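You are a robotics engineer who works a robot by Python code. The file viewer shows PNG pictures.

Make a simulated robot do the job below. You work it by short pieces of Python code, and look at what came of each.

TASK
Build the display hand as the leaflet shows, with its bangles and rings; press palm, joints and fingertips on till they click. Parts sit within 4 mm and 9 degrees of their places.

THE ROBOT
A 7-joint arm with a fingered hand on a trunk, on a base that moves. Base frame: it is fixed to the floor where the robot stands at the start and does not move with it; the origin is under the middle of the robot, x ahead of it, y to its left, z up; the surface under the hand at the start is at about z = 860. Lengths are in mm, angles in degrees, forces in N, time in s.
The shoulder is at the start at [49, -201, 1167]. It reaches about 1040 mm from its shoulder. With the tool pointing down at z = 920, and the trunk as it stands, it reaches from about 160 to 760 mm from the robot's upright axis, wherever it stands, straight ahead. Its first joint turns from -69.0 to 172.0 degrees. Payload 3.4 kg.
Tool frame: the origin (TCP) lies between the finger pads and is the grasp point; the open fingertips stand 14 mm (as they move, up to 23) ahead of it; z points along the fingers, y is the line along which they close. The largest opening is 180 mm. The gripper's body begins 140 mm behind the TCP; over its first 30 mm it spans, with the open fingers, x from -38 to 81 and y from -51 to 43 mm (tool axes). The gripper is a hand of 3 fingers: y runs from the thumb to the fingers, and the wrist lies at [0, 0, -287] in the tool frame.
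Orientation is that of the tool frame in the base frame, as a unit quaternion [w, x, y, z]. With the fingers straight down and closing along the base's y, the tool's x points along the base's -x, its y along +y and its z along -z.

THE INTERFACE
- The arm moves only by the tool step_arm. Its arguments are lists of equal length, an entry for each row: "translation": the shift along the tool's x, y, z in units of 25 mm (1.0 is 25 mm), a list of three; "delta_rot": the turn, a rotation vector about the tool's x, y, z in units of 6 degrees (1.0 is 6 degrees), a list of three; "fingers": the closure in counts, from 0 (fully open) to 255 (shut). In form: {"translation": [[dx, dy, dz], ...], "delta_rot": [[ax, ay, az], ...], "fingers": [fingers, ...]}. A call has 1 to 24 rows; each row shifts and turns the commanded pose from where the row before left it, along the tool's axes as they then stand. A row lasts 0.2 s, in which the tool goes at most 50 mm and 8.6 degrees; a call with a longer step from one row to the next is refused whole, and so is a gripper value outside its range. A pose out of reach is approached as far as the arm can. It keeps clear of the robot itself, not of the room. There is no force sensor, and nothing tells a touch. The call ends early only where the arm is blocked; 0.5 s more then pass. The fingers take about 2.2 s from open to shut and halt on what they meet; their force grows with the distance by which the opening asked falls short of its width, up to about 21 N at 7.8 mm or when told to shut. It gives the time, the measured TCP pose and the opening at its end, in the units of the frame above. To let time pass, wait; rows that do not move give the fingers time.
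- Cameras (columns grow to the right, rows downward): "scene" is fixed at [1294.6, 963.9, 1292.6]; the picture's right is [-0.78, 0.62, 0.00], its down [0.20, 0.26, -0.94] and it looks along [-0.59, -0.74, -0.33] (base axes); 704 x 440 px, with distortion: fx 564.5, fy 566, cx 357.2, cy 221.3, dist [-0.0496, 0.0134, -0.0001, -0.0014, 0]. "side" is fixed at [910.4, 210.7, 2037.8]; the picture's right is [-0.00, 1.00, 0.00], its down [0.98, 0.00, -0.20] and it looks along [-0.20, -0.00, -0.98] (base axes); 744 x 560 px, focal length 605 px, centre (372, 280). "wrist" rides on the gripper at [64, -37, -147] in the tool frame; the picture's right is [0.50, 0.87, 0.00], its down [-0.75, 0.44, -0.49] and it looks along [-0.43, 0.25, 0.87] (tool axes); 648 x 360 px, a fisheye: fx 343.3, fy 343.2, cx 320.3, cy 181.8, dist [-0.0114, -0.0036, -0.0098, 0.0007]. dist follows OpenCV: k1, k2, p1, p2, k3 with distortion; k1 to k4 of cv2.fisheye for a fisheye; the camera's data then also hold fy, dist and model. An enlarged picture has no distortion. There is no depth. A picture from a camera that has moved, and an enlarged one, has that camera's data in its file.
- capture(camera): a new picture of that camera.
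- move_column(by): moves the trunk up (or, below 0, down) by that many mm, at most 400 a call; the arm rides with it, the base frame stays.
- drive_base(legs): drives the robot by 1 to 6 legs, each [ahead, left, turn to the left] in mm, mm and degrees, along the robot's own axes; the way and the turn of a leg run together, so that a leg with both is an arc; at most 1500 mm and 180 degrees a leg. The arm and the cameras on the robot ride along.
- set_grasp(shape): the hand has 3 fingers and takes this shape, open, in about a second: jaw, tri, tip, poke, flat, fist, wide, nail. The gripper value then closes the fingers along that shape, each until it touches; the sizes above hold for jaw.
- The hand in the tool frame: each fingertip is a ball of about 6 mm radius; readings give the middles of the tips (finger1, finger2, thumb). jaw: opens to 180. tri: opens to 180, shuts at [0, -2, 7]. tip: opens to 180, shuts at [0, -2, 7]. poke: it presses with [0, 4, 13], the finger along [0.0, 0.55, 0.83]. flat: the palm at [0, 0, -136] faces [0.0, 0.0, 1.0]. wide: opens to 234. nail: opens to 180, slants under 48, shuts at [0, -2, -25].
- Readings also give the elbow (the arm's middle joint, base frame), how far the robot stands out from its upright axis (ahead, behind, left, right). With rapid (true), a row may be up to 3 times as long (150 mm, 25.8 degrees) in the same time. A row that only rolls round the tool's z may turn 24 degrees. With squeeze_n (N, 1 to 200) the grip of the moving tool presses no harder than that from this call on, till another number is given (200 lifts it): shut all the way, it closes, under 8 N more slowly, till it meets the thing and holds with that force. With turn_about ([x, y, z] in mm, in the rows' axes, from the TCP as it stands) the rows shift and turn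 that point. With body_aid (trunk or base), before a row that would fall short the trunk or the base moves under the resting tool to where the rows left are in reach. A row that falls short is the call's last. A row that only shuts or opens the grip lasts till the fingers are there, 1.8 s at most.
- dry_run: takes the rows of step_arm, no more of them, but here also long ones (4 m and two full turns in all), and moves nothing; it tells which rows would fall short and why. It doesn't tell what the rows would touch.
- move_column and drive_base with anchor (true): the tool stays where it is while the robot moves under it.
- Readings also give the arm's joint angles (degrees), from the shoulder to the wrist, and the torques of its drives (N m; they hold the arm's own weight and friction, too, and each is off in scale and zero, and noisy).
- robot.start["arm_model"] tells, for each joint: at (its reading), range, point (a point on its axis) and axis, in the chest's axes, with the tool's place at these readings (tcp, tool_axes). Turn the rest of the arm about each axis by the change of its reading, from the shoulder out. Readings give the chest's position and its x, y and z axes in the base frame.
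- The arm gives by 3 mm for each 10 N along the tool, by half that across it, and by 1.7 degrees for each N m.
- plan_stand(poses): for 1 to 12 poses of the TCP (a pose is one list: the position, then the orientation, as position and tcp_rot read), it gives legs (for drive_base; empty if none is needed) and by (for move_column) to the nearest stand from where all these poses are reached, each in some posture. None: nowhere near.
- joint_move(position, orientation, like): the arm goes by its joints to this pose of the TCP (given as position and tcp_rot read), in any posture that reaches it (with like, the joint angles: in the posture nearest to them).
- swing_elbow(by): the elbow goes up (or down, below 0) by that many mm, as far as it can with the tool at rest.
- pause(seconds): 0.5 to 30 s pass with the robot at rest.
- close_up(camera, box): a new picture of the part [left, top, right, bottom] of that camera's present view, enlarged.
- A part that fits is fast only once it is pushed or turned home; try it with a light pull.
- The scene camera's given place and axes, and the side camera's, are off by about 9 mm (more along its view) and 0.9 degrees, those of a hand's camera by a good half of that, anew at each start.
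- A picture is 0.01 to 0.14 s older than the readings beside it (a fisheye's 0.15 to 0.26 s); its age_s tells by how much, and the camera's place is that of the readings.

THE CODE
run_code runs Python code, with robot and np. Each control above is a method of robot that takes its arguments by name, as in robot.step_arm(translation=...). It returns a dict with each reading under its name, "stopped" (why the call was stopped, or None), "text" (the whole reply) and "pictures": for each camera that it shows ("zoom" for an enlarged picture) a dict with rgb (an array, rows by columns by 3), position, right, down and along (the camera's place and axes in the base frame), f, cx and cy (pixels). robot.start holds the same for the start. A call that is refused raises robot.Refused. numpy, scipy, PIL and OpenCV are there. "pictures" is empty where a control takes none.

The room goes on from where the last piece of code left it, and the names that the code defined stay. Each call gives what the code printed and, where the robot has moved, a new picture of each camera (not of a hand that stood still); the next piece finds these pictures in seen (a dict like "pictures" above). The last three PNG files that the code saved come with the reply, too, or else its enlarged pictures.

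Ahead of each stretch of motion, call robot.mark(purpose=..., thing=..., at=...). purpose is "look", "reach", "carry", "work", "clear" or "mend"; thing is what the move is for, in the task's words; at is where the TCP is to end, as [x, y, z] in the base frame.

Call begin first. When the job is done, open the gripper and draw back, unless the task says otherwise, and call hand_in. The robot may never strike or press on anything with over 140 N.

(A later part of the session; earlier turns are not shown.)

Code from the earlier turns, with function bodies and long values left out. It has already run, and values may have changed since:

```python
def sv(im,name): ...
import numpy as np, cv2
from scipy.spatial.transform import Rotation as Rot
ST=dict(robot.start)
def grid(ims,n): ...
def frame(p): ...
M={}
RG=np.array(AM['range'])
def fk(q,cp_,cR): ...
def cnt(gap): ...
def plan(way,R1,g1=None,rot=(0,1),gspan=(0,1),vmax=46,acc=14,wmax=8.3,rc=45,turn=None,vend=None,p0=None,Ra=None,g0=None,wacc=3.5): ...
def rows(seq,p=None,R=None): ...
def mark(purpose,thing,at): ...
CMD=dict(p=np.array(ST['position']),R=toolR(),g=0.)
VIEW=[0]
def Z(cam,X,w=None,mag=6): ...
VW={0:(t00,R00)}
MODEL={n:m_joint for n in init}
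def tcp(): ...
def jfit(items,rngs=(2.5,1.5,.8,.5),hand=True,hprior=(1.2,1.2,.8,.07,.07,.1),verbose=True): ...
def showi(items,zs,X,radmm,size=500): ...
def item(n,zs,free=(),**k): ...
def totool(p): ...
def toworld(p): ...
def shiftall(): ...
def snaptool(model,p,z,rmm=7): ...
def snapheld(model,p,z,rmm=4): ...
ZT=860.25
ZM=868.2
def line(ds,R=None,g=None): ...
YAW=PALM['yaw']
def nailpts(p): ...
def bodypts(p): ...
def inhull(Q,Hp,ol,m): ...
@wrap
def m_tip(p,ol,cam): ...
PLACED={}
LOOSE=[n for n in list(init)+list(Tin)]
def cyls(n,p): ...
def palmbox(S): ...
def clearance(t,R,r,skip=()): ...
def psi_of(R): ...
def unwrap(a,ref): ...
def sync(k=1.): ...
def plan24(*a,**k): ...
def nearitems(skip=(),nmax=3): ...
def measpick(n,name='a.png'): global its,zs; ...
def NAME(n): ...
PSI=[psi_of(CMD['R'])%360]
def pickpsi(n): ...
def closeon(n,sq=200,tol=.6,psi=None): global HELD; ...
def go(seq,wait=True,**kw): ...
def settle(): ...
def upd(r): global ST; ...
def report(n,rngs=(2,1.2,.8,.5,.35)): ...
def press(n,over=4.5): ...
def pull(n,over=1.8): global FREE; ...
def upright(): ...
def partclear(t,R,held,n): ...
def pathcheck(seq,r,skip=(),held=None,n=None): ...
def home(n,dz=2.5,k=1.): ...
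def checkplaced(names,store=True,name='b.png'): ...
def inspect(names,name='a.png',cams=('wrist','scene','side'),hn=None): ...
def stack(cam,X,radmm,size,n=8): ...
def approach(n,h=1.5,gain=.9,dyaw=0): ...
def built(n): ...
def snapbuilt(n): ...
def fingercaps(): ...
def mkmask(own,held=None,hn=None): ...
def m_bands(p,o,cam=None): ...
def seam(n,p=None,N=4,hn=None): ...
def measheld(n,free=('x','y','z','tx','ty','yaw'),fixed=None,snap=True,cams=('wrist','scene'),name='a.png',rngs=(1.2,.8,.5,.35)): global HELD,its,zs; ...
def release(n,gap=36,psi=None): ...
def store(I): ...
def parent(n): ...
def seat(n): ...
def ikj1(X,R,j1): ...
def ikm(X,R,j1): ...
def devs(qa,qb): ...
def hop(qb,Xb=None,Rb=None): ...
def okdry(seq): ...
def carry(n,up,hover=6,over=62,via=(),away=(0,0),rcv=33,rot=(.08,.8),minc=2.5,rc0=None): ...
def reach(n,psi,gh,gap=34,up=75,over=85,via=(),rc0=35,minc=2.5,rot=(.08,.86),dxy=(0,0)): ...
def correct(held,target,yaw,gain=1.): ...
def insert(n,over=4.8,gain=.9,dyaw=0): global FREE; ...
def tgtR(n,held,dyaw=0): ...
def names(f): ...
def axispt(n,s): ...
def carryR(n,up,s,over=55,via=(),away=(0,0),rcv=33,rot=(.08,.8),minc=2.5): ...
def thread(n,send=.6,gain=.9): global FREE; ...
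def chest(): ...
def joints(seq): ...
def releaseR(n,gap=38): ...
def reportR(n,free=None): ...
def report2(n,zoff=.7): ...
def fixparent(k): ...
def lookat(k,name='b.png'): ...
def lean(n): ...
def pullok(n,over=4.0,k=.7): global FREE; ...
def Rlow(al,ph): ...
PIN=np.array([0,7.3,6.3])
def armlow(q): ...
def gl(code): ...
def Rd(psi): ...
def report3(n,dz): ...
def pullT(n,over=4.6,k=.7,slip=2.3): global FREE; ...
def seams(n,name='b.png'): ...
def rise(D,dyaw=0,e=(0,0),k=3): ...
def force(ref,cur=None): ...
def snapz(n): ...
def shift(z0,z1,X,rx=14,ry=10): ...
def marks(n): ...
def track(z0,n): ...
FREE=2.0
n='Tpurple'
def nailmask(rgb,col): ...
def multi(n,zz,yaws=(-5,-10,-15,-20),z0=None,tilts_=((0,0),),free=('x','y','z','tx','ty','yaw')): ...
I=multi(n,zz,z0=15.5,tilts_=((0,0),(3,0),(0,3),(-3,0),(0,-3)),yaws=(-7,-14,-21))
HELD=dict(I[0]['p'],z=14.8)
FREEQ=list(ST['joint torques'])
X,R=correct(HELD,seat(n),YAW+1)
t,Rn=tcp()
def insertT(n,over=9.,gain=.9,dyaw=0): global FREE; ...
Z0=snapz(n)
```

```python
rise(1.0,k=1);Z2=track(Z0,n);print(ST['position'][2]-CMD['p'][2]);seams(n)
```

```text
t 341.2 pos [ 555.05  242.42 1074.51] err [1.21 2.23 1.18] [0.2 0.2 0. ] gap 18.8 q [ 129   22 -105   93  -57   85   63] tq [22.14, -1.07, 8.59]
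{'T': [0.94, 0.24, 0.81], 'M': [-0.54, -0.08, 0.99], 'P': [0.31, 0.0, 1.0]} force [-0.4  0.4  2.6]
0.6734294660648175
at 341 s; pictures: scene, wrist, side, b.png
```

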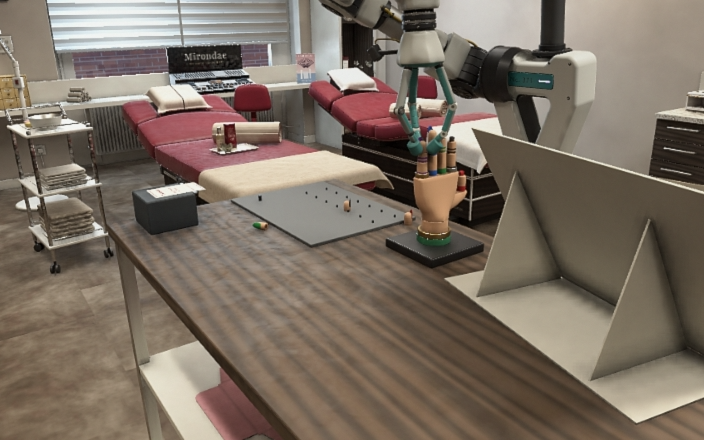

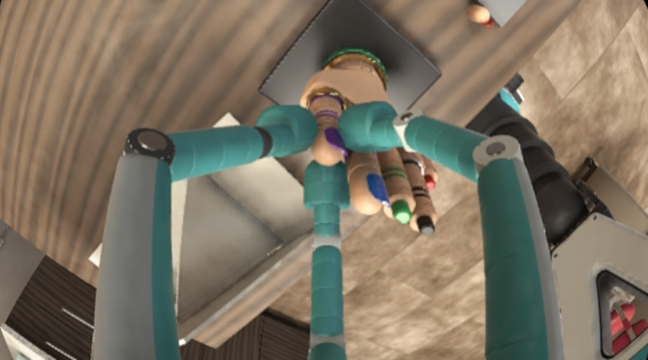

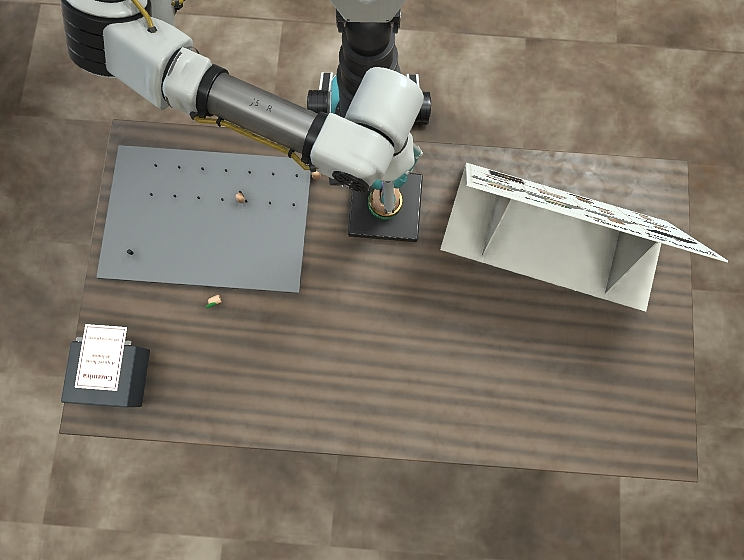

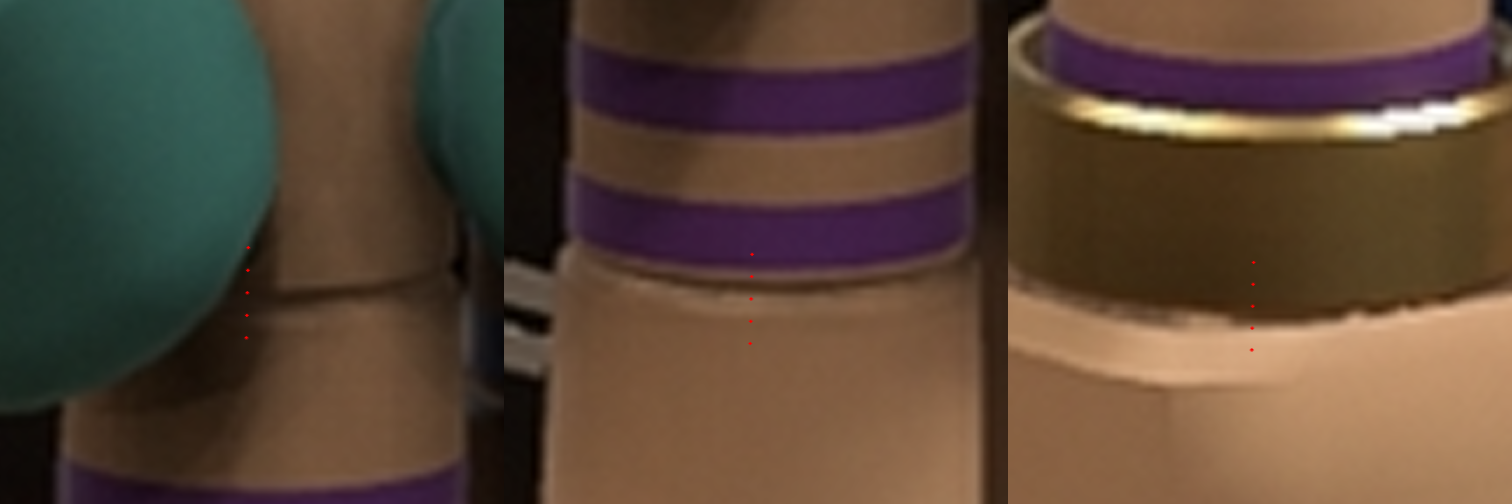

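```python
Rpick=Rlow(-66,95);c,Rp=frame(M['Tgreen']);pinch=c+Rp[:,2]*14.0+[0,0,.9];Xpick=pinch-Rpick@PIN
def slerpseq(X0,Ra,X1,Rb,k,g):
    rv=Rot.from_matrix(Rb@Ra.T).as_rotvec();return [(X0+(X1-X0)*f,Rot.from_rotvec(rv*f).as_matrix()@Ra,g) for f in np.linspace(0,1,k+1)[1:]]
pre=[(CMD['p']+[0,0,70],CMD['R'],200.)]+slerpseq(CMD['p']+[0,0,70],CMD['R'],Xpick+[0,0,80],Rpick,3,200.)+[(Xpick,Rpick,200.),(Xpick+[0,0,50],Rpick,200.)]
r=robot.dry_run(**rows(pre));print({k:v for k,v in r.items() if k!='pictures'})
for S_ in [(790,-20),(820,90),(660,-20)]:
  for al in [-10,10,25,40,55,70]:
    R=Rlow(al,22);X=np.array([S_[0],S_[1],ZT+14.5])-R@PIN
    seq=pre+slerpseq(Xpick+[0,0,50],Rpick,X+[0,0,50],R,14,200.)+[(X,R,200.)]
    print(S_,al,robot.dry_run(**rows(seq))['text'].split('fingertips')[0].strip()[:230])
```

```text
{'stopped': None, 'text': 'every row is in reach\nfingertips at the last pose, as now bent (base frame): [[710.0, -95.0, 920.0], [728.0, -88.0, 921.0], [727.0, -107.0, 919.0]]', 'every row is in reach': '', 'fingertips at the last pose, as now bent (base frame)': [[710.0, -95.0, 920.0], [728.0, -88.0, 921.0], [727.0, -107.0, 919.0]]}
(790, -20) -10 every row is in reach
(790, -20) 10 every row is in reach
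(790, -20) 25 every row is in reach
(790, -20) 40 every row is in reach
(790, -20) 55 every row is in reach
(790, -20) 70 every row is in reach
(820, 90) -10 every row is in reach
(820, 90) 10 would fall short: row 21 (row 21: joint 5 at its end (1 is at the shoulder); short by 37.0 mm and 0.0 degrees; another posture of the arm reaches the last pose; with body_aid the robot looks for a place from which the rows are in 
(820, 90) 25 every row is in reach
(820, 90) 40 every row is in reach
(820, 90) 55 every row is in reach
(820, 90) 70 every row is in reach
(660, -20) -10 every row is in reach
(660, -20) 10 every row is in reach
(660, -20) 25 every row is in reach
(660, -20) 40 every row is in reach
(660, -20) 55 every row is in reach
(660, -20) 70 every row is in reach
at 341 s; pictures: scene, wrist, side
```

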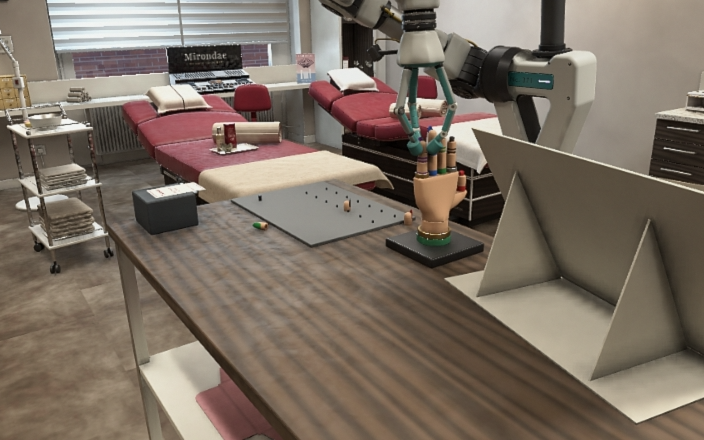

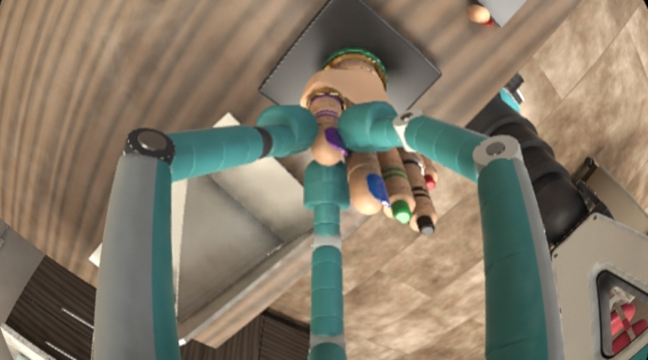

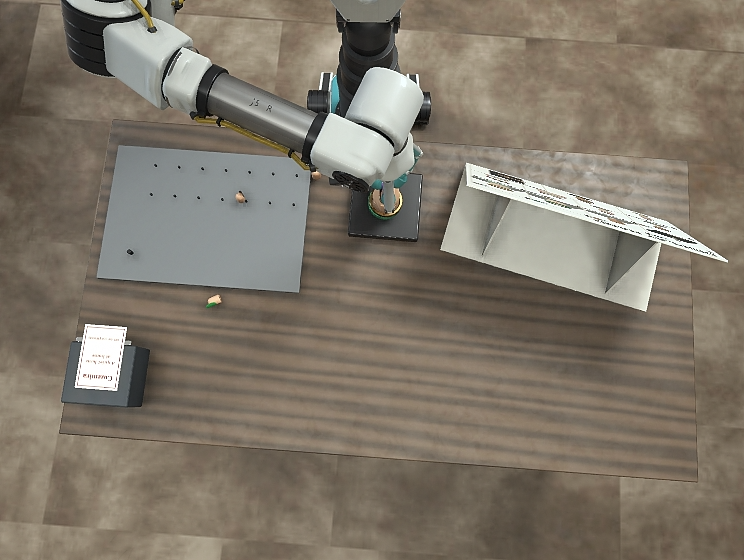

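```python
cp_=np.array(ST['chest position']);cR=np.array(ST['chest axes']).T
def simarm(q,path,null=0.,qref=None):
    q=q.copy();out=[]
    for X,R,_ in path:
        for _i in range(12):
            p,Rr,pts,ax=fk(q,cp_,cR);J=np.vstack([np.cross(ax,p-pts).T/1000,ax.T*.3]);e=np.r_[(X-p)/1000,.3*Rot.from_matrix(R@Rr.T).as_rotvec()]
            Jp=J.T@np.linalg.inv(J@J.T+1e-5*np.eye(6));dq=Jp@e*.6
            if null:
                mid=(RG[:,0]+RG[:,1])/2;hw=(RG[:,1]-RG[:,0])/2;gq=-np.radians(q-qref)*null-((q-mid)/hw)**9*.05;dq=dq+(np.eye(7)-Jp@J)@gq
            q=q+np.degrees(dq)
        out.append(q.copy())
    return np.array(out)
def armpts(q):
    p,R,pts,ax=fk(q,cp_,cR);W=pts[5];F=W-ax[5]*66.3;E=F-ax[4]*330
    return [(W+ax[5]*s,56) for s in(-66,-30,10)]+[(F+(E-F)*s,50) for s in np.linspace(0,1,8)]+[(p-R[:,2]*s,48) for s in(160,200,240)]
qnow=np.array(ST['joint angles'],float);qp=simarm(qnow,slerpseq(CMD['p'],CMD['R'],Xpick+[0,0,50],Rpick,20,0))[-1];print(qp.round())
OBST={'Tblack':(509.3,-48.2,ZM+31),'Tred':(453,102,ZT+34),'hand':(518,215,1110),'box':(800,-230,940)}
for S_ in [(790,-20),(820,90),(760,60),(660,-20)]:
  for al in [-10,10,25,40,55,70,85]:
    R=Rlow(al,22);X=np.array([S_[0],S_[1],(ZM if S_[0]<690 else ZT)+14.5])-R@PIN;path=slerpseq(Xpick+[0,0,50],Rpick,X+[0,0,50],R,28,0)+[(X+[0,0,25],R,0),(X,R,0)];s=''
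    for null in(0,.01):
        Q=simarm(qp,path,null,qp);A_=armpts(Q[-1]);low=min(c_[2]-r_ for c_,r_ in A_)-ZM
        ob=min((np.hypot(np.hypot(c_[0]-o[0],c_[1]-o[1]),max(c_[2]-o[2],0))-r_-10,k) for c_,r_ in A_ for k,o in OBST.items())
        s+=f' | {Q[-1].round().astype(int).tolist()} minJ6 {np.abs(Q[:,5]).min():.0f} step {np.abs(np.diff(Q,axis=0)).max():.0f} low {low:.0f} {ob[1]} {ob[0]:.0f}'
    print(S_,al,s)
```

```text
[ 118.   47. -124.   71.  -65.   80.   82.]
(790, -20) -10  | [116, 36, -137, 119, -165, 74, 125] minJ6 62 step 4 low 28 Tblack 44 | [106, 45, -122, 119, -168, 75, 112] minJ6 71 step 4 low 28 Tblack 45
(790, -20) 10  | [109, 59, -126, 120, -179, 46, 103] minJ6 44 step 5 low 28 Tblack 21 | [85, 66, -96, 119, -172, 44, 83] minJ6 44 step 6 low 28 Tblack 20
(790, -20) 25  | [98, 69, -111, 112, -169, 18, 79] minJ6 17 step 7 low 28 Tblack 58 | [79, 71, -90, 108, -151, 16, 55] minJ6 16 step 9 low 28 Tblack 56
(790, -20) 40  | [51, 69, -70, 97, -31, 12, -81] minJ6 9 step 20 low 7 box 111 | [44, 67, -59, 95, -45, 16, -70] minJ6 12 step 18 low 10 box 111
(790, -20) 55  | [62, 66, -81, 85, -18, 33, -97] minJ6 22 step 13 low 7 box 72 | [52, 64, -66, 82, -30, 36, -89] minJ6 24 step 12 low 6 box 72
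(790, -20) 70  | [70, 58, -87, 66, -17, 57, -103] minJ6 33 step 11 low 8 box 26 | [62, 57, -73, 64, -27, 59, -98] minJ6 35 step 11 low 7 box 26
(790, -20) 85  | [75, 45, -91, 40, -18, 83, -110] minJ6 42 step 10 low 10 box -19 | [71, 44, -80, 38, -27, 85, -108] minJ6 44 step 10 low 9 box -19
(820, 90) -10  | [116, 15, -136, 107, -153, 75, 131] minJ6 62 step 3 low 28 hand 8 | [109, 24, -125, 108, -158, 79, 120] minJ6 72 step 4 low 28 hand 14
(820, 90) 10  | [110, 38, -127, 115, -173, 57, 113] minJ6 53 step 5 low 28 Tblack 62 | [94, 47, -106, 114, -172, 56, 94] minJ6 56 step 4 low 28 Tblack 63
(820, 90) 25  | [101, 52, -115, 111, -175, 32, 94] minJ6 31 step 5 low 28 Tblack 41 | [79, 56, -87, 108, -160, 30, 65] minJ6 30 step 7 low 28 Tblack 41
(820, 90) 40  | [99, 55, -115, 96, -136, 0, 46] minJ6 0 step 6 low 28 Tblack 68 | [100, 54, -119, 93, -118, -4, 29] minJ6 1 step 7 low 28 Tblack 68
(820, 90) 55  | [60, 54, -73, 83, -39, 27, -79] minJ6 18 step 13 low 7 box 89 | [54, 52, -63, 82, -49, 31, -72] minJ6 20 step 12 low 9 box 83
(820, 90) 70  | [66, 48, -77, 67, -30, 49, -93] minJ6 29 step 10 low 6 box 29 | [61, 46, -66, 66, -39, 52, -88] minJ6 31 step 10 low 6 box 24
(820, 90) 85  | [73, 37, -83, 43, -26, 74, -103] minJ6 38 step 10 low 8 box -30 | [70, 36, -74, 42, -33, 76, -101] minJ6 40 step 9 low 7 box -32
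(760, 60) -10  | [116, 21, -137, 120, -157, 83, 133] minJ6 64 step 4 low 28 hand 1 | [109, 29, -127, 121, -162, 85, 122] minJ6 73 step 4 low 28 hand 11
(760, 60) 10  | [111, 46, -130, 126, -177, 61, 112] minJ6 56 step 5 low 28 Tblack 37 | [91, 56, -105, 126, -175, 59, 93] minJ6 59 step 5 low 28 Tblack 38
(760, 60) 25  | [103, 61, -118, 122, -179, 35, 94] minJ6 33 step 5 low 28 Tblack 17 | [76, 66, -87, 119, -165, 31, 69] minJ6 31 step 8 low 28 Tblack 18
(760, 60) 40  | [98, 65, -114, 106, -140, 2, 45] minJ6 2 step 8 low 28 Tblack 46 | [99, 65, -118, 103, -118, -2, 23] minJ6 2 step 9 low 28 Tblack 47
(760, 60) 55  | [58, 65, -76, 95, -30, 22, -87] minJ6 16 step 14 low 6 Tblack 97 | [49, 63, -63, 93, -42, 27, -77] minJ6 18 step 13 low 8 Tblack 103
(760, 60) 70  | [66, 59, -83, 81, -23, 44, -97] minJ6 27 step 11 low 7 box 78 | [57, 57, -69, 79, -33, 48, -91] minJ6 29 step 11 low 6 box 75
(760, 60) 85  | [72, 50, -87, 62, -22, 67, -104] minJ6 37 step 10 low 8 box 11 | [66, 49, -75, 60, -31, 70, -100] minJ6 39 step 10 low 7 box 8
(660, -20) -10  | [117, 38, -140, 140, -168, 92, 130] minJ6 67 step 4 low 36 Tblack 18 | [109, 48, -129, 141, -172, 92, 118] minJ6 76 step 4 low 36 Tblack 18
(660, -20) 10  | [116, 71, -136, 142, -184, 57, 102] minJ6 54 step 6 low 36 Tblack -5 | [88, 78, -104, 141, -180, 54, 89] minJ6 53 step 7 low 36 Tblack -5
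(660, -20) 25  | [117, 84, -133, 134, -178, 25, 83] minJ6 23 step 13 low 36 Tblack 7 | [93, 86, -107, 133, -172, 24, 76] minJ6 23 step 11 low 36 Tblack 7
(660, -20) 40  | [173, 99, -201, 125, 0, -1, -118] minJ6 0 step 58 low 21 Tblack 36 | [166, 107, -186, 133, 52, -16, -171] minJ6 1 step 58 low 36 Tblack 35
(660, -20) 55  | [91, 84, -122, 114, 7, 21, -123] minJ6 17 step 17 low 24 Tblack 69 | [77, 85, -106, 113, 2, 22, -119] minJ6 18 step 17 low 22 Tblack 69
(660, -20) 70  | [85, 78, -113, 97, -6, 44, -114] minJ6 29 step 12 low 19 Tblack 102 | [74, 78, -99, 96, -11, 45, -111] minJ6 30 step 12 low 18 Tblack 102
(660, -20) 85  | [81, 69, -106, 80, -13, 65, -113] minJ6 39 step 11 low 19 box 102 | [72, 69, -92, 79, -18, 66, -109] minJ6 40 step 11 low 18 box 102
at 341 s; pictures: none, as the robot has not moved
```

```python
def releaseT(n,gap=33,dz=4.6,e=(0,0)):
    w=toworld(HELD);s=seat(n);t=tcp()[0];d=np.array([w['x']-t[0],w['y']-t[1],0])*.8
    w.update(x=s[0],y=s[1],z=s[2]-.6,tx=0,ty=0,yaw=YAW);w.pop('ws',None);PLACED[n]=w
    X=CMD['p']+[e[0],e[1],-dz];R=CMD['R'];wd=2*w['r0'];g=CMD['g']
    mark('work',NAME(n),X);go([((X+CMD['p'])/2,R,g),(X,R,g),(X,R,g)],wait=False)
    X=X+[0,0,2.5];mark('clear',NAME(n),X+[0,0,50]);go([(X,R,g),(X,R,cnt(wd+5)),(X+d*.4,R,cnt(wd+8)),(X+d,R,cnt(wd+12)),(X+d+[0,0,2],R,cnt(gap))],wait=False)
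releaseT(n);PLACED['Mpurple']['z']=1044.05
n='Tgreen';LOOSE.append(n)
Xh=Xpick+[0,.5,11]
seq=plan24([CMD['p']+[0,0,80],Xh+[-10,20,90],Xh],Rpick,cnt(28),rot=(.1,.86),gspan=(.15,.7),rc=[30,50],vend=6)
a,b=pathcheck(seq,None);okdry(seq);print(len(seq),[round(np.degrees(np.arccos(-s[1][2,2]))) for s in seq])
assert min([v[0] for k,v in a.items()])>2.5
mark('reach',NAME(n),Xh);go(seq);PSI[0]=24.
c=frame(M[n])[0]+frame(M[n])[1][:,2]*14;zs=[Z('wrist',c,w=170),Z('scene',c)]
snaptool(MODEL[n],M[n],zs[0],6)
its=jfit([item(n,zs[:1],mask=mkmask(n))],rngs=(1,.6,.4),hprior=(3,3,.5,.05,.05,.1))
sv(grid(showi(its,zs,c,36,520),2),'a.png');t,R=tcp();print(ST['fingertips'],'pinch in tool',R.T@(pinch-t))
```

```text
t 341.8 pos [ 554.68  242.01 1072.93] err [0.84 1.82 4.21] [0.29 0.12 0.04] gap 19.5 q [ 129   22 -105   94  -58   85   63] tq [18.79, -1.35, 6.17]
t 343.6 pos [ 554.59  241.32 1074.02] err [0.8  1.51 0.79] [0.34 0.15 0.05] gap 31.3 q [ 129   22 -105   94  -57   85   63] tq [21.68, -1.32, 7.67]
path clearance {'Pblue': (10.7, 8.7), 'Mblue': (3.9, 2.4), 'Mpurple': (9.7, 10.9), 'Tblue': (5.0, 3.3), 'Tpurple': (7.5, 9.3), 'Tgreen': (4.1, 5.7)} (99, None)
19 [3, 3, 3, 3, 3, 3, 4, 4, 4, 4, 5, 5, 5, 5, 5, 5, 5, 5, 5]
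t 348.4 pos [722.8  -97.42 885.  ] err [ 1.43  0.07 -0.2 ] [ 0.2   0.06 -0.07] gap 29.1 q [ 115   47 -124   72  -66   77   84] tq [23.87, -5.22, 7.8]
snap [-0.8  -0.64  0.  ]
tool [721.9  -98.02 884.68] -cmd [ 0.53 -0.53 -0.51] [ 0.2   0.06 -0.08] -read [-0.9  -0.6  -0.32  0.    0.   -0.01]
  Tgreen {} ['wr 73/81 0.06']
[[18.0, 10.8, 7.1], [-18.2, 9.4, 7.3], [-0.3, -20.0, 6.9]] pinch in tool [ 0.49  6.57 16.79]
at 348 s; pictures: scene, wrist, side, a.png
```

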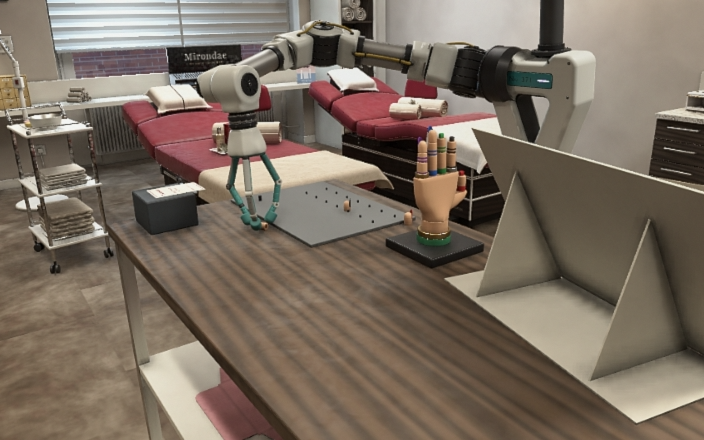

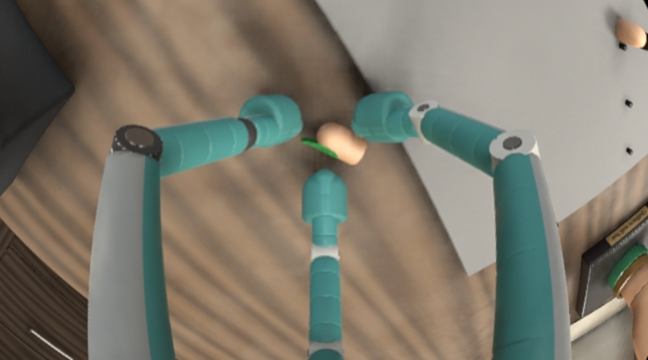

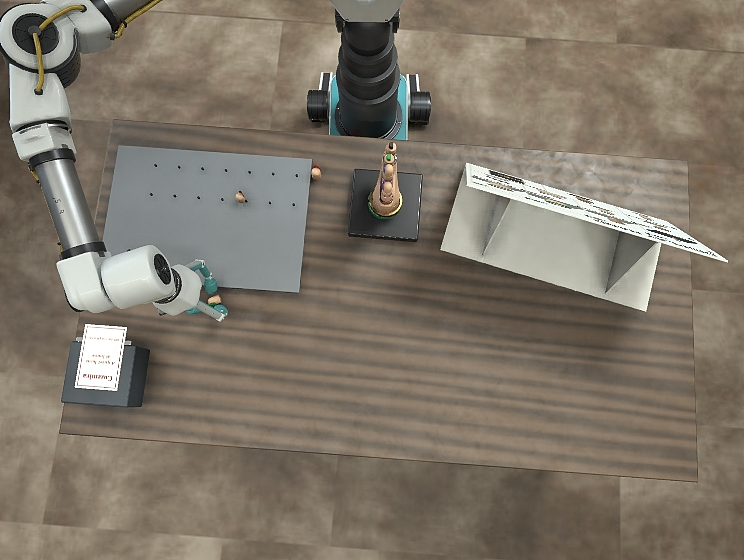

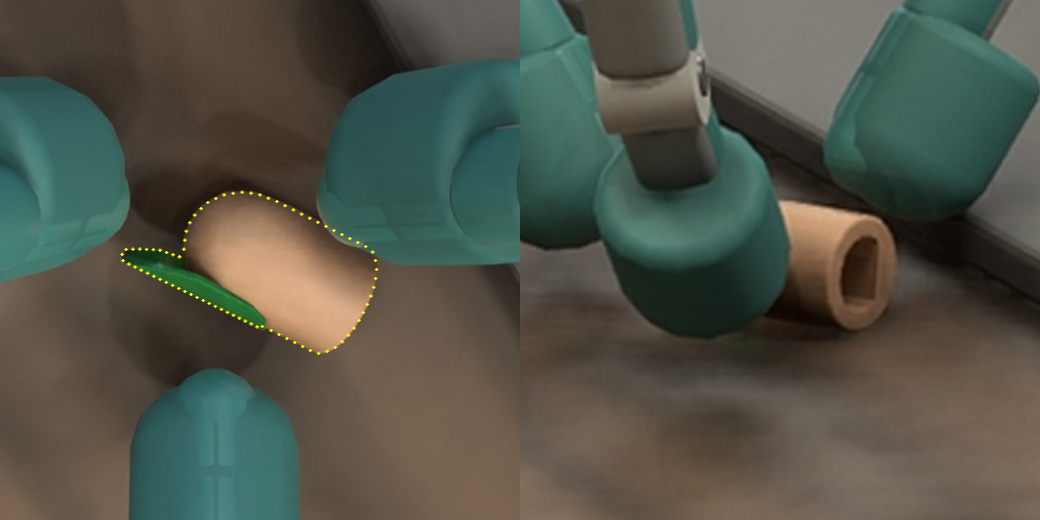

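```python
t,Rn=tcp();Ra=CMD['R'];off=CMD['p']-t
X1=pinch-Rn@np.array([0,7.3,7.2])+off
Rb=Rot.from_rotvec(Ra[:,0]*np.radians(2)*np.sign((Rot.from_matrix(Rlow(-66,97)@Rlow(-66,95).T).as_rotvec()@Ra[:,0]))).as_matrix()@Ra
X2=pinch-Rb@Ra.T@Rn@np.array([0,7.3,6.3])+off
print(X1-CMD['p'],X2-CMD['p'])
Rm=Rot.from_rotvec(.5*Rot.from_matrix(Rb@Ra.T).as_rotvec()).as_matrix()@Ra
mark('reach',NAME(n),X2)
go([(CMD['p']+(X1-CMD['p'])*[.7,.7,.3],Ra,cnt(28)),(CMD['p']+(X1-CMD['p'])*[1,1,.75],Ra,cnt(28)),(X1,Ra,cnt(26.5)),((X1+X2)/2,Rm,cnt(24)),(X2,Rb,cnt(21)),(X2,Rb,cnt(18)),(X2,Rb,cnt(14)),(X2,Rb,cnt(14))],squeeze_n=9)
print(ST['fingertips'])
v=VIEW[0];VW[v]=(VW[v-1][0]+(X2-t-off),VW[v][1]);LOOSE.remove(n);HELD=totool(M[n])
def measG(name='a.png',cams=('wrist','scene','side'),rngs=(1.5,1,.7,.5,.35),snap=True,hand=True):
    global HELD,zs,its
    t,R=tcp();c,Rp=frame(HELD);c=t+R@(c+Rp[:,2]*14);zs=[Z(k,c,w=(170 if k=='wrist' else None)) for k in cams]
    if snap: HELD=snapheld(MODEL[n],HELD,zs[0],3)
    its=jfit([dict(n='held',m=MODEL[n],p=HELD,free=['x','y','z','tx','ty','yaw'],zs=zs,held=True,mask=mkmask(n),prior=dict(z=2,tx=8,ty=8,yaw=10))],rngs=rngs,hprior=(1.2,1.2,.5,.05,.05,.1),hand=hand)
    HELD=its[0]['p'];t,R=tcp();c0,Rp=frame(HELD);a=R@Rp[:,2]
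    print('base in tool',c0,'axis in tool',Rp[:,2],'base',t+R@c0,'axis',a,'from upright',round(np.degrees(np.arccos(a[2])),1),'tool-cmd',t-CMD['p'])
    sv(grid(showi(its,zs,c,32,520),3),name)
measG()
```

```text
[-0.51 -0.07 -9.62] [ -0.46  -0.17 -10.79]
t 351.1 pos [720.73 -97.65 874.47] err [-0.18  0.01  0.06] [ 0.21  0.09 -0.1 ] gap 19.0 q [ 113   48 -123   71  -65   76   82] tq [23.77, -5.32, 7.63]
[[11.7, 4.7, 6.3], [-12.4, 5.8, 6.5], [-0.5, -11.1, 4.9]]
snapheld [-0.67 -2.76 -0.35]
tool [721.29 -98.   874.34] -cmd [ 0.38 -0.35 -0.06] [ 0.21  0.09 -0.11] -read [ 0.55 -0.35 -0.12 -0.   -0.   -0.  ]
  held {'x': -0.56, 'y': 18.24, 'z': 8.38, 'tx': -0.64, 'ty': -0.27, 'yaw': -1.88} ['wr 31/80 0.03', 'sc 14/92 0.08', 'si 34/94 0.04']
base in tool [-0.56 18.24  8.38] axis in tool [-0.01 -0.99 -0.12] base [714.05 -80.26 868.32] axis [ 0.41 -0.91 -0.01] from upright 90.3 tool-cmd [ 0.38 -0.35 -0.06]
at 351 s; pictures: scene, wrist, side, a.png
```

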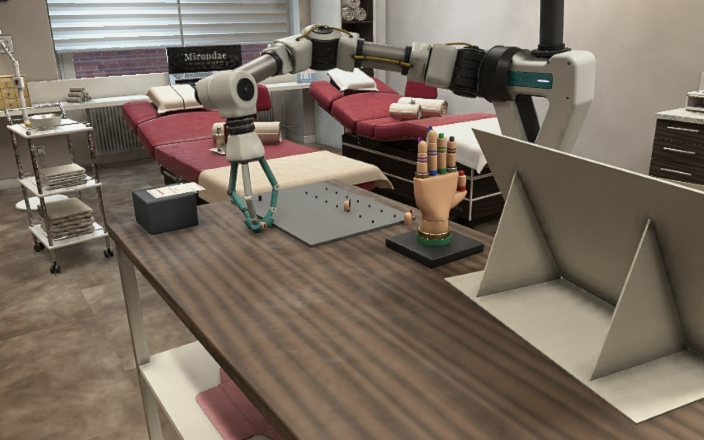

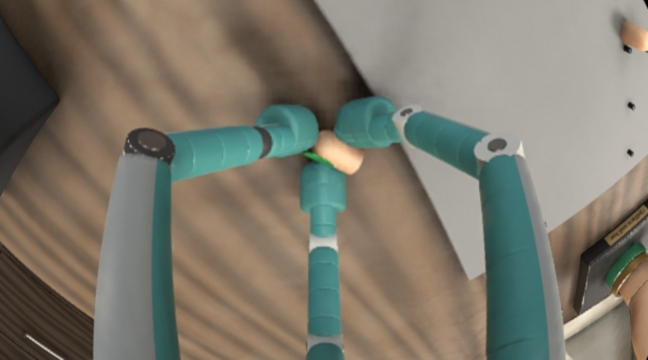

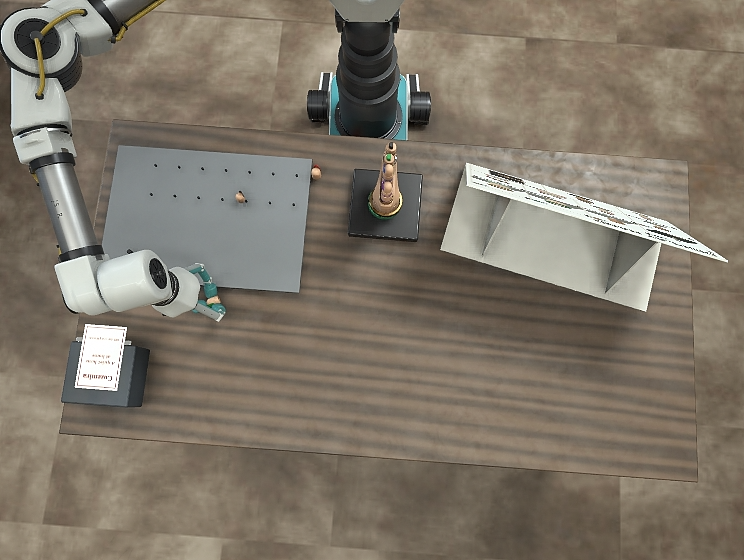

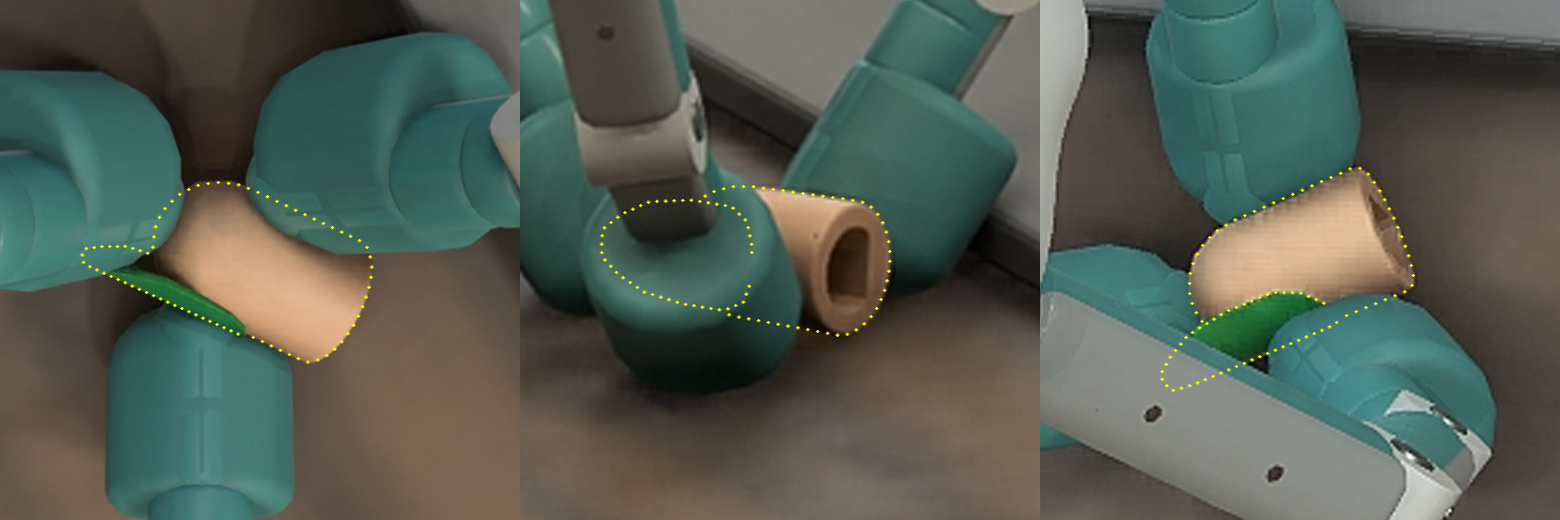

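```python
def rimlow(R,held):
    c0,Rp=frame(held);th=np.linspace(0,2*np.pi,72);Q=(R@(c0[:,None]+Rp@np.array([7.9*np.cos(th),7.9*np.sin(th),0*th]))).T;return Q[Q[:,2].argmin()]
AL,PH=-15,17.5;RL=Rlow(AL,PH);SP=np.array([797.,-5,ZT-.3]);XL=SP-rimlow(RL,HELD)
print('tilt',np.degrees(np.arccos((RL@frame(HELD)[1][:,2])[2])),XL)
seq=plan24([CMD['p']+[0,0,45],XL+[0,0,50],XL+[0,0,9]],RL,rot=(.1,.82),rc=[25,28],vend=5);print(len(seq));okdry(seq)
qn=np.array(ST['joint angles'],float)
for null in(0,.01):
    Q=simarm(qn,seq+[(XL,RL,0)],null,qn)
    for q in Q[[5,10,-3,-1]]:
        A_=armpts(q);print(q.round(),'low',round(min(c_[2]-r_ for c_,r_ in A_)-ZM),{k:round(min(np.hypot(np.hypot(c_[0]-o[0],c_[1]-o[1]),max(c_[2]-o[2],0))-r_-10 for c_,r_ in A_)) for k,o in OBST.items()})
print(robot.dry_run(**rows(seq+[(XL-[0,0,4],RL,CMD['g'])]))['text'])
```

```text
tilt 10.628596009859566 [786.83  -3.28 881.32]
19
[ 124.   48. -126.   90.  -86.   69.   92.] low 158 {'Tblack': 194, 'Tred': 282, 'hand': 232, 'box': 184}
[ 127.   37. -132.  113. -130.   69.  119.] low 111 {'Tblack': 141, 'Tred': 168, 'hand': 104, 'box': 240}
[ 115.   27. -138.  117. -162.   83.  132.] low 25 {'Tblack': 66, 'Tred': 44, 'hand': 47, 'box': 253}
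[ 114.   26. -138.  116. -163.   84.  133.] low 13 {'Tblack': 60, 'Tred': 36, 'hand': 46, 'box': 253}
[ 118.   51. -116.   90.  -91.   74.   92.] low 158 {'Tblack': 194, 'Tred': 282, 'hand': 232, 'box': 184}
[ 116.   45. -117.  113. -134.   76.  111.] low 111 {'Tblack': 141, 'Tred': 168, 'hand': 102, 'box': 240}
[ 110.   33. -131.  117. -166.   85.  124.] low 25 {'Tblack': 67, 'Tred': 43, 'hand': 53, 'box': 253}
[ 110.   31. -132.  116. -166.   85.  126.] low 13 {'Tblack': 61, 'Tred': 35, 'hand': 52, 'box': 253}
every row is in reach
fingertips at the last pose, as now bent (base frame): [[789.0, -15.0, 872.0], [795.0, 8.0, 871.0], [796.0, -5.0, 887.0]]
at 351 s; pictures: scene, wrist, side
```

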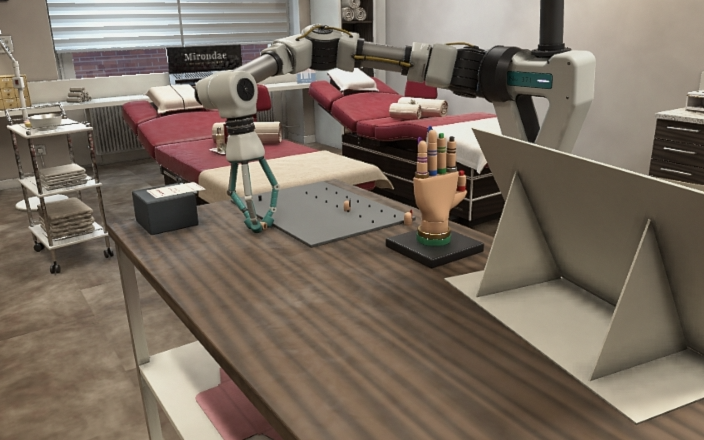

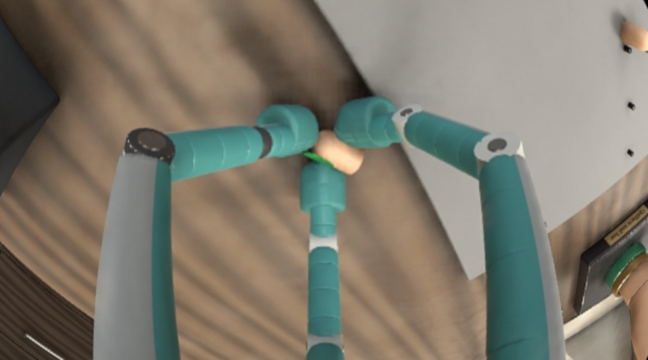

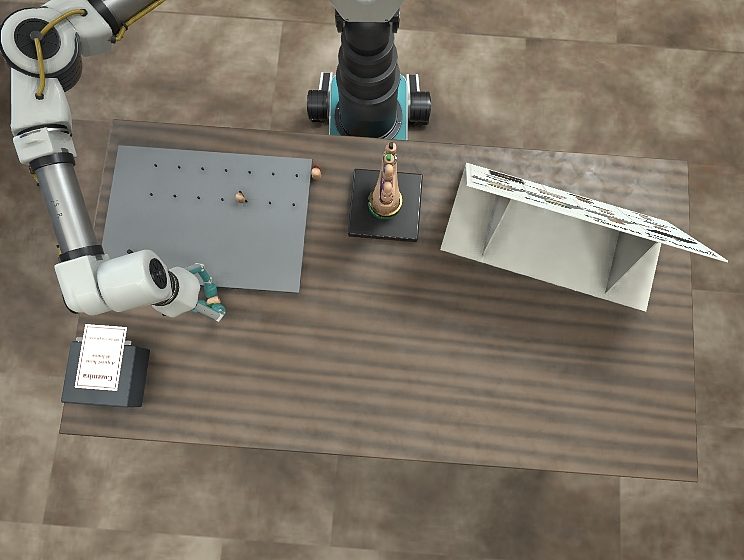

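```python
OBST={'Tblack':(509.3,-48.2,ZM+31),'Tred':(453,102,ZT+34),'hand':(518,222,1110),'hand2':(555,228,1090),'plate':(585,170,882),'box':(800,-230,940)}
for sx,sy,al in [(840,-20,-25),(860,0,-20),(860,-20,-28),(860,-50,-35),(880,-40,-35),(840,-60,-35),(880,-70,-45)]:
    RL=Rlow(al,16.5);SP=np.array([sx,sy,ZT-.3]);XL=SP-rimlow(RL,HELD)
    seq=plan24([CMD['p']+[0,0,45],XL+[0,0,50],XL+[0,0,9]],RL,rot=(.1,.82),rc=[25,28],vend=5)
    for null in(0,.01):
        Q=simarm(qn,seq+[(XL,RL,0)],null,qn);A_=armpts(Q[-1])
        print(sx,sy,al,len(seq),Q[-1].round(),'low',round(min(c_[2]-r_-(ZM if c_[0]<700 and c_[1]<100 else ZT) for c_,r_ in A_)),{k:round(min(np.hypot(np.hypot(c_[0]-o[0],c_[1]-o[1]),max(c_[2]-o[2],0))-r_-10 for c_,r_ in A_)) for k,o in OBST.items()})
```

```text
840 -20 -25 19 [ 113.   17. -140.  102. -152.   83.  136.] low 10 {'Tblack': 101, 'Tred': 71, 'hand': 61, 'hand2': 41, 'plate': 40, 'box': 241}
840 -20 -25 19 [ 108.   24. -132.  103. -157.   86.  128.] low 10 {'Tblack': 102, 'Tred': 71, 'hand': 64, 'hand2': 46, 'plate': 39, 'box': 241}
860 0 -20 19 [ 113.   18. -139.  101. -156.   79.  133.] low 18 {'Tblack': 103, 'Tred': 82, 'hand': 68, 'hand2': 47, 'plate': 42, 'box': 242}
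860 0 -20 19 [ 108.   24. -131.  102. -160.   81.  126.] low 18 {'Tblack': 104, 'Tred': 81, 'hand': 71, 'hand2': 52, 'plate': 41, 'box': 242}
860 -20 -28 19 [ 113.   14. -141.   96. -147.   81.  135.] low 18 {'Tblack': 124, 'Tred': 95, 'hand': 73, 'hand2': 51, 'plate': 32, 'box': 241}
860 -20 -28 19 [ 108.   21. -131.   97. -154.   85.  127.] low 18 {'Tblack': 125, 'Tred': 95, 'hand': 75, 'hand2': 54, 'plate': 31, 'box': 241}
860 -50 -35 18 [ 113.   12. -143.   91. -141.   81.  136.] low 18 {'Tblack': 134, 'Tred': 112, 'hand': 86, 'hand2': 67, 'plate': 36, 'box': 225}
860 -50 -35 18 [ 107.   21. -131.   92. -150.   87.  127.] low 18 {'Tblack': 135, 'Tred': 112, 'hand': 86, 'hand2': 69, 'plate': 35, 'box': 225}
880 -40 -35 19 [ 112.   10. -142.   86. -140.   79.  134.] low 18 {'Tblack': 153, 'Tred': 131, 'hand': 93, 'hand2': 72, 'plate': 39, 'box': 231}
880 -40 -35 19 [ 106.   18. -130.   88. -149.   85.  126.] low 18 {'Tblack': 154, 'Tred': 131, 'hand': 93, 'hand2': 72, 'plate': 38, 'box': 231}
840 -60 -35 18 [ 113.   14. -143.   96. -143.   84.  138.] low 18 {'Tblack': 115, 'Tred': 93, 'hand': 81, 'hand2': 62, 'plate': 38, 'box': 222}
840 -60 -35 18 [ 107.   23. -131.   97. -151.   89.  129.] low 18 {'Tblack': 116, 'Tred': 93, 'hand': 81, 'hand2': 65, 'plate': 37, 'box': 222}
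880 -70 -45 18 [ 110.    7. -144.   77. -131.   81.  133.] low 18 {'Tblack': 180, 'Tred': 162, 'hand': 113, 'hand2': 87, 'plate': 55, 'box': 220}
880 -70 -45 18 [ 104.   16. -130.   79. -143.   88.  125.] low 18 {'Tblack': 181, 'Tred': 162, 'hand': 113, 'hand2': 87, 'plate': 54, 'box': 220}
at 351 s; pictures: none, as the robot has not moved
```

```python
AL,PH=-35,16.5;RL=Rlow(AL,PH);SP=np.array([835.,-65,ZT-.3]);XL=SP-rimlow(RL,HELD)
seq=plan24([CMD['p']+[0,0,45],XL+[0,0,50],XL+[0,0,9]],RL,rot=(.1,.82),rc=[25,28],vend=5)
Xv=np.array([831,-62,ZT+19.]);test=seq[1::2]+[seq[-1],(XL-[0,0,3],RL,CMD['g'])]+slerpseq(XL,RL,Xv,Rd(67),8,200.)+[(Xv+[0,0,80],Rd(67),200.)]
txt=robot.dry_run(**rows(test))['text'];print(txt);assert 'every row is in reach' in txt
mark('carry',NAME(n),XL);go(seq,squeeze_n=9)
q=np.array(ST['joint angles'],float);cp_=np.array(ST['chest position']);cR=np.array(ST['chest axes']).T;A_=armpts(q)
print('low',round(min(c_[2]-r_-(ZM if c_[0]<700 and c_[1]<100 else ZT) for c_,r_ in A_)),{k:round(min(np.hypot(np.hypot(c_[0]-o[0],c_[1]-o[1]),max(c_[2]-o[2],0))-r_-10 for c_,r_ in A_)) for k,o in OBST.items()},ST['fingertips'])
measG()
```

```text
every row is in reach
fingertips at the last pose, as now bent (base frame): [[823.0, -70.0, 954.0], [831.0, -48.0, 954.0], [842.0, -66.0, 955.0]]
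t 355.8 pos [826.34 -58.19 890.84] err [0.61 1.51 0.7 ] [ 0.08  0.06 -0.  ] gap 18.5 q [ 111   22 -134   99 -148   89  130] tq [24.38, -2.12, 5.95]
low 22 {'Tblack': 116, 'Tred': 92, 'hand': 79, 'hand2': 61, 'plate': 45, 'box': 223} [[11.3, 6.5, 6.2], [-12.0, 6.3, 6.1], [1.3, -10.2, 5.5]]
snapheld [ 1.15  0.63 -2.11]
tool [825.84 -58.54 890.88] -cmd [0.11 1.15 0.74] [ 0.08  0.06 -0.  ] -read [-0.5  -0.35  0.03 -0.    0.   -0.  ]
  held {'x': 0.96, 'y': 18.16, 'z': 5.28, 'tx': -1.41, 'ty': -0.37, 'yaw': 3.45} ['wr 29/82 0.05', 'sc 4/98 0.15', 'si 6/103 0.27']
base in tool [ 0.96 18.16  5.28] axis in tool [-0.01 -0.99 -0.11] base [825.19 -59.25 871.97] axis [ 0.16 -0.09  0.98] from upright 10.5 tool-cmd [0.11 1.15 0.74]
at 356 s; pictures: scene, wrist, side, a.png
```

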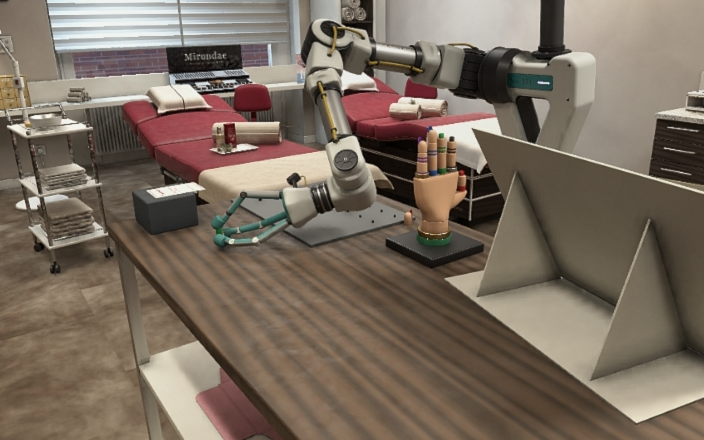

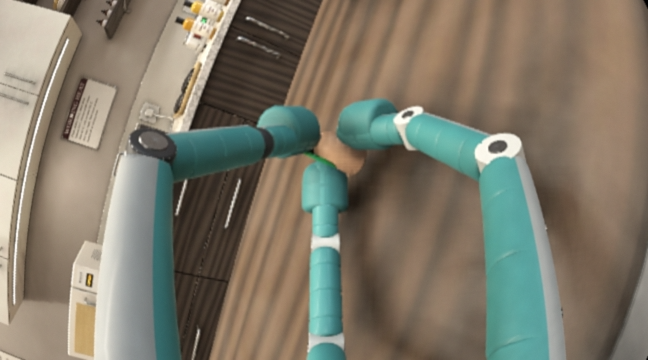

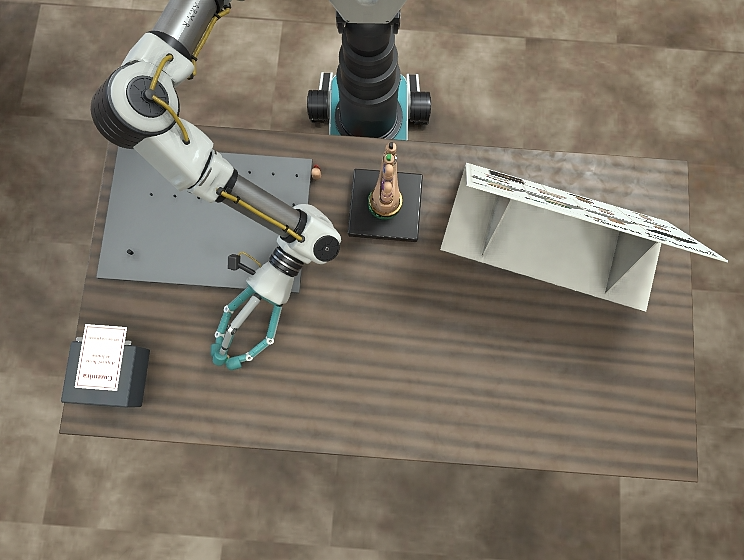

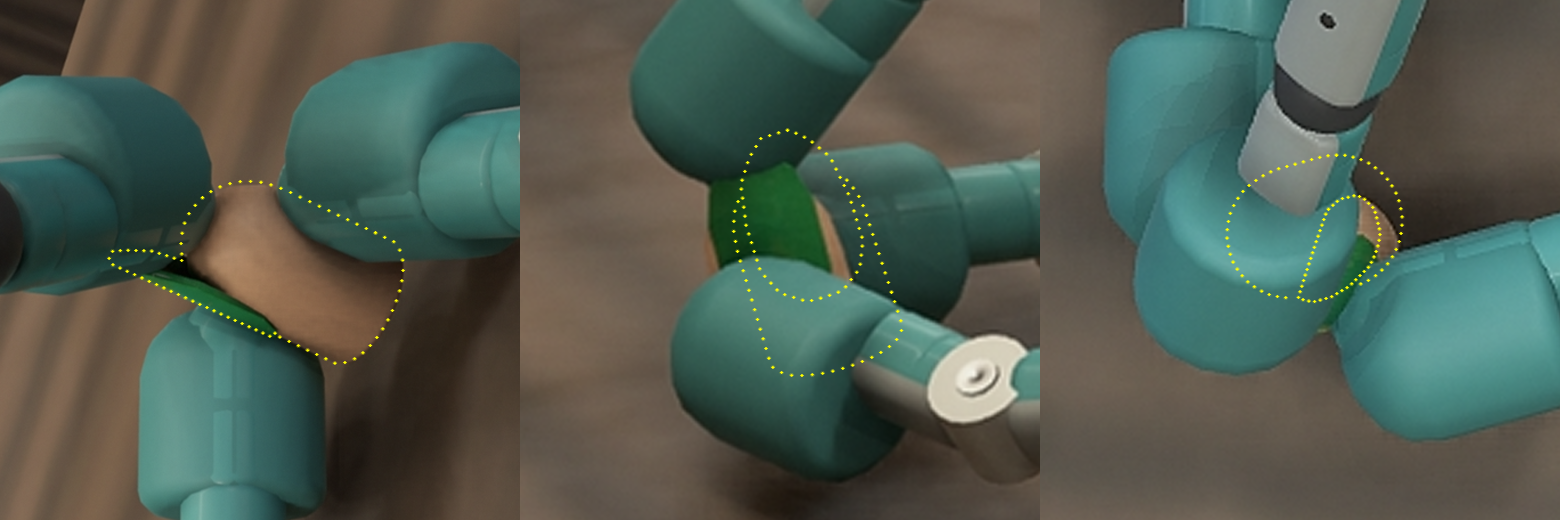

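```python
HELD.update(x=-.4,y=18.2,z=8.4,tx=-.64,ty=-.27,yaw=-1.9);measG(snap=False,rngs=(1,.7,.5,.35),name='b.png')
FREEQ=list(ST['joint torques']);t,R=tcp();low=(t+rimlow(R,HELD));print(low);FREE=t[2]-CMD['p'][2]
D=low[2]-(ZT-.4)+.9
mark('carry',NAME(n),CMD['p']-[0,0,D]);go(line([[0,0,-D*f] for f in(.25,.6,.85,1)]))
print('force',force(FREEQ),'gives',ST['position'][2]-CMD['p'][2]-FREE,ST['fingertips']);measG(snap=False,rngs=(1,.7,.5,.35))
```

```text
tool [827.14 -58.39 890.97] -cmd [1.41 1.31 0.82] [ 0.08  0.06 -0.  ] -read [ 0.81 -0.2   0.12 -0.   -0.    0.  ]
  held {'x': -0.48, 'y': 19.17, 'z': 8.71, 'tx': 1.05, 'ty': -0.02, 'yaw': -1.2} ['wr 30/80 0.05', 'sc 22/97 0.10', 'si 16/103 0.06']
base in tool [-0.48 19.17  8.71] axis in tool [ 0.   -0.99 -0.15] base [829.78 -59.64 870.1 ] axis [ 0.11 -0.08  0.99] from upright 8.1 tool-cmd [1.41 1.31 0.82]
[836.07 -64.28 868.99]
t 357.4 pos [826.66 -57.4  881.76] err [0.93 2.3  1.66] [ 0.06 -0.03  0.08] gap 17.9 q [ 110   22 -134   99 -149   89  131] tq [22.26, -1.91, 5.38]
force [ 1.3 -0.4 -3.5] gives 0.3705327958421094 [[11.3, 6.5, 6.2], [-12.3, 5.9, 6.7], [0.1, -10.8, 4.7]]
tool [826.8  -57.73 881.69] -cmd [1.07 1.97 1.58] [ 0.06 -0.03  0.08] -read [ 0.13 -0.33 -0.08 -0.   -0.    0.  ]
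  held {'x': -0.85, 'y': 18.69, 'z': 9.35, 'tx': 3.28, 'ty': 0.79, 'yaw': 2.87} ['wr 36/85 0.05', 'sc 7/97 0.29', 'si 11/106 0.17']
base in tool [-0.85 18.69  9.35] axis in tool [ 0.03 -0.98 -0.18] base [830.3  -59.11 861.12] axis [ 0.07 -0.08  0.99] from upright 6.3 tool-cmd [1.07 1.97 1.58]
at 357 s; pictures: scene, wrist, side, b.png, a.png
```

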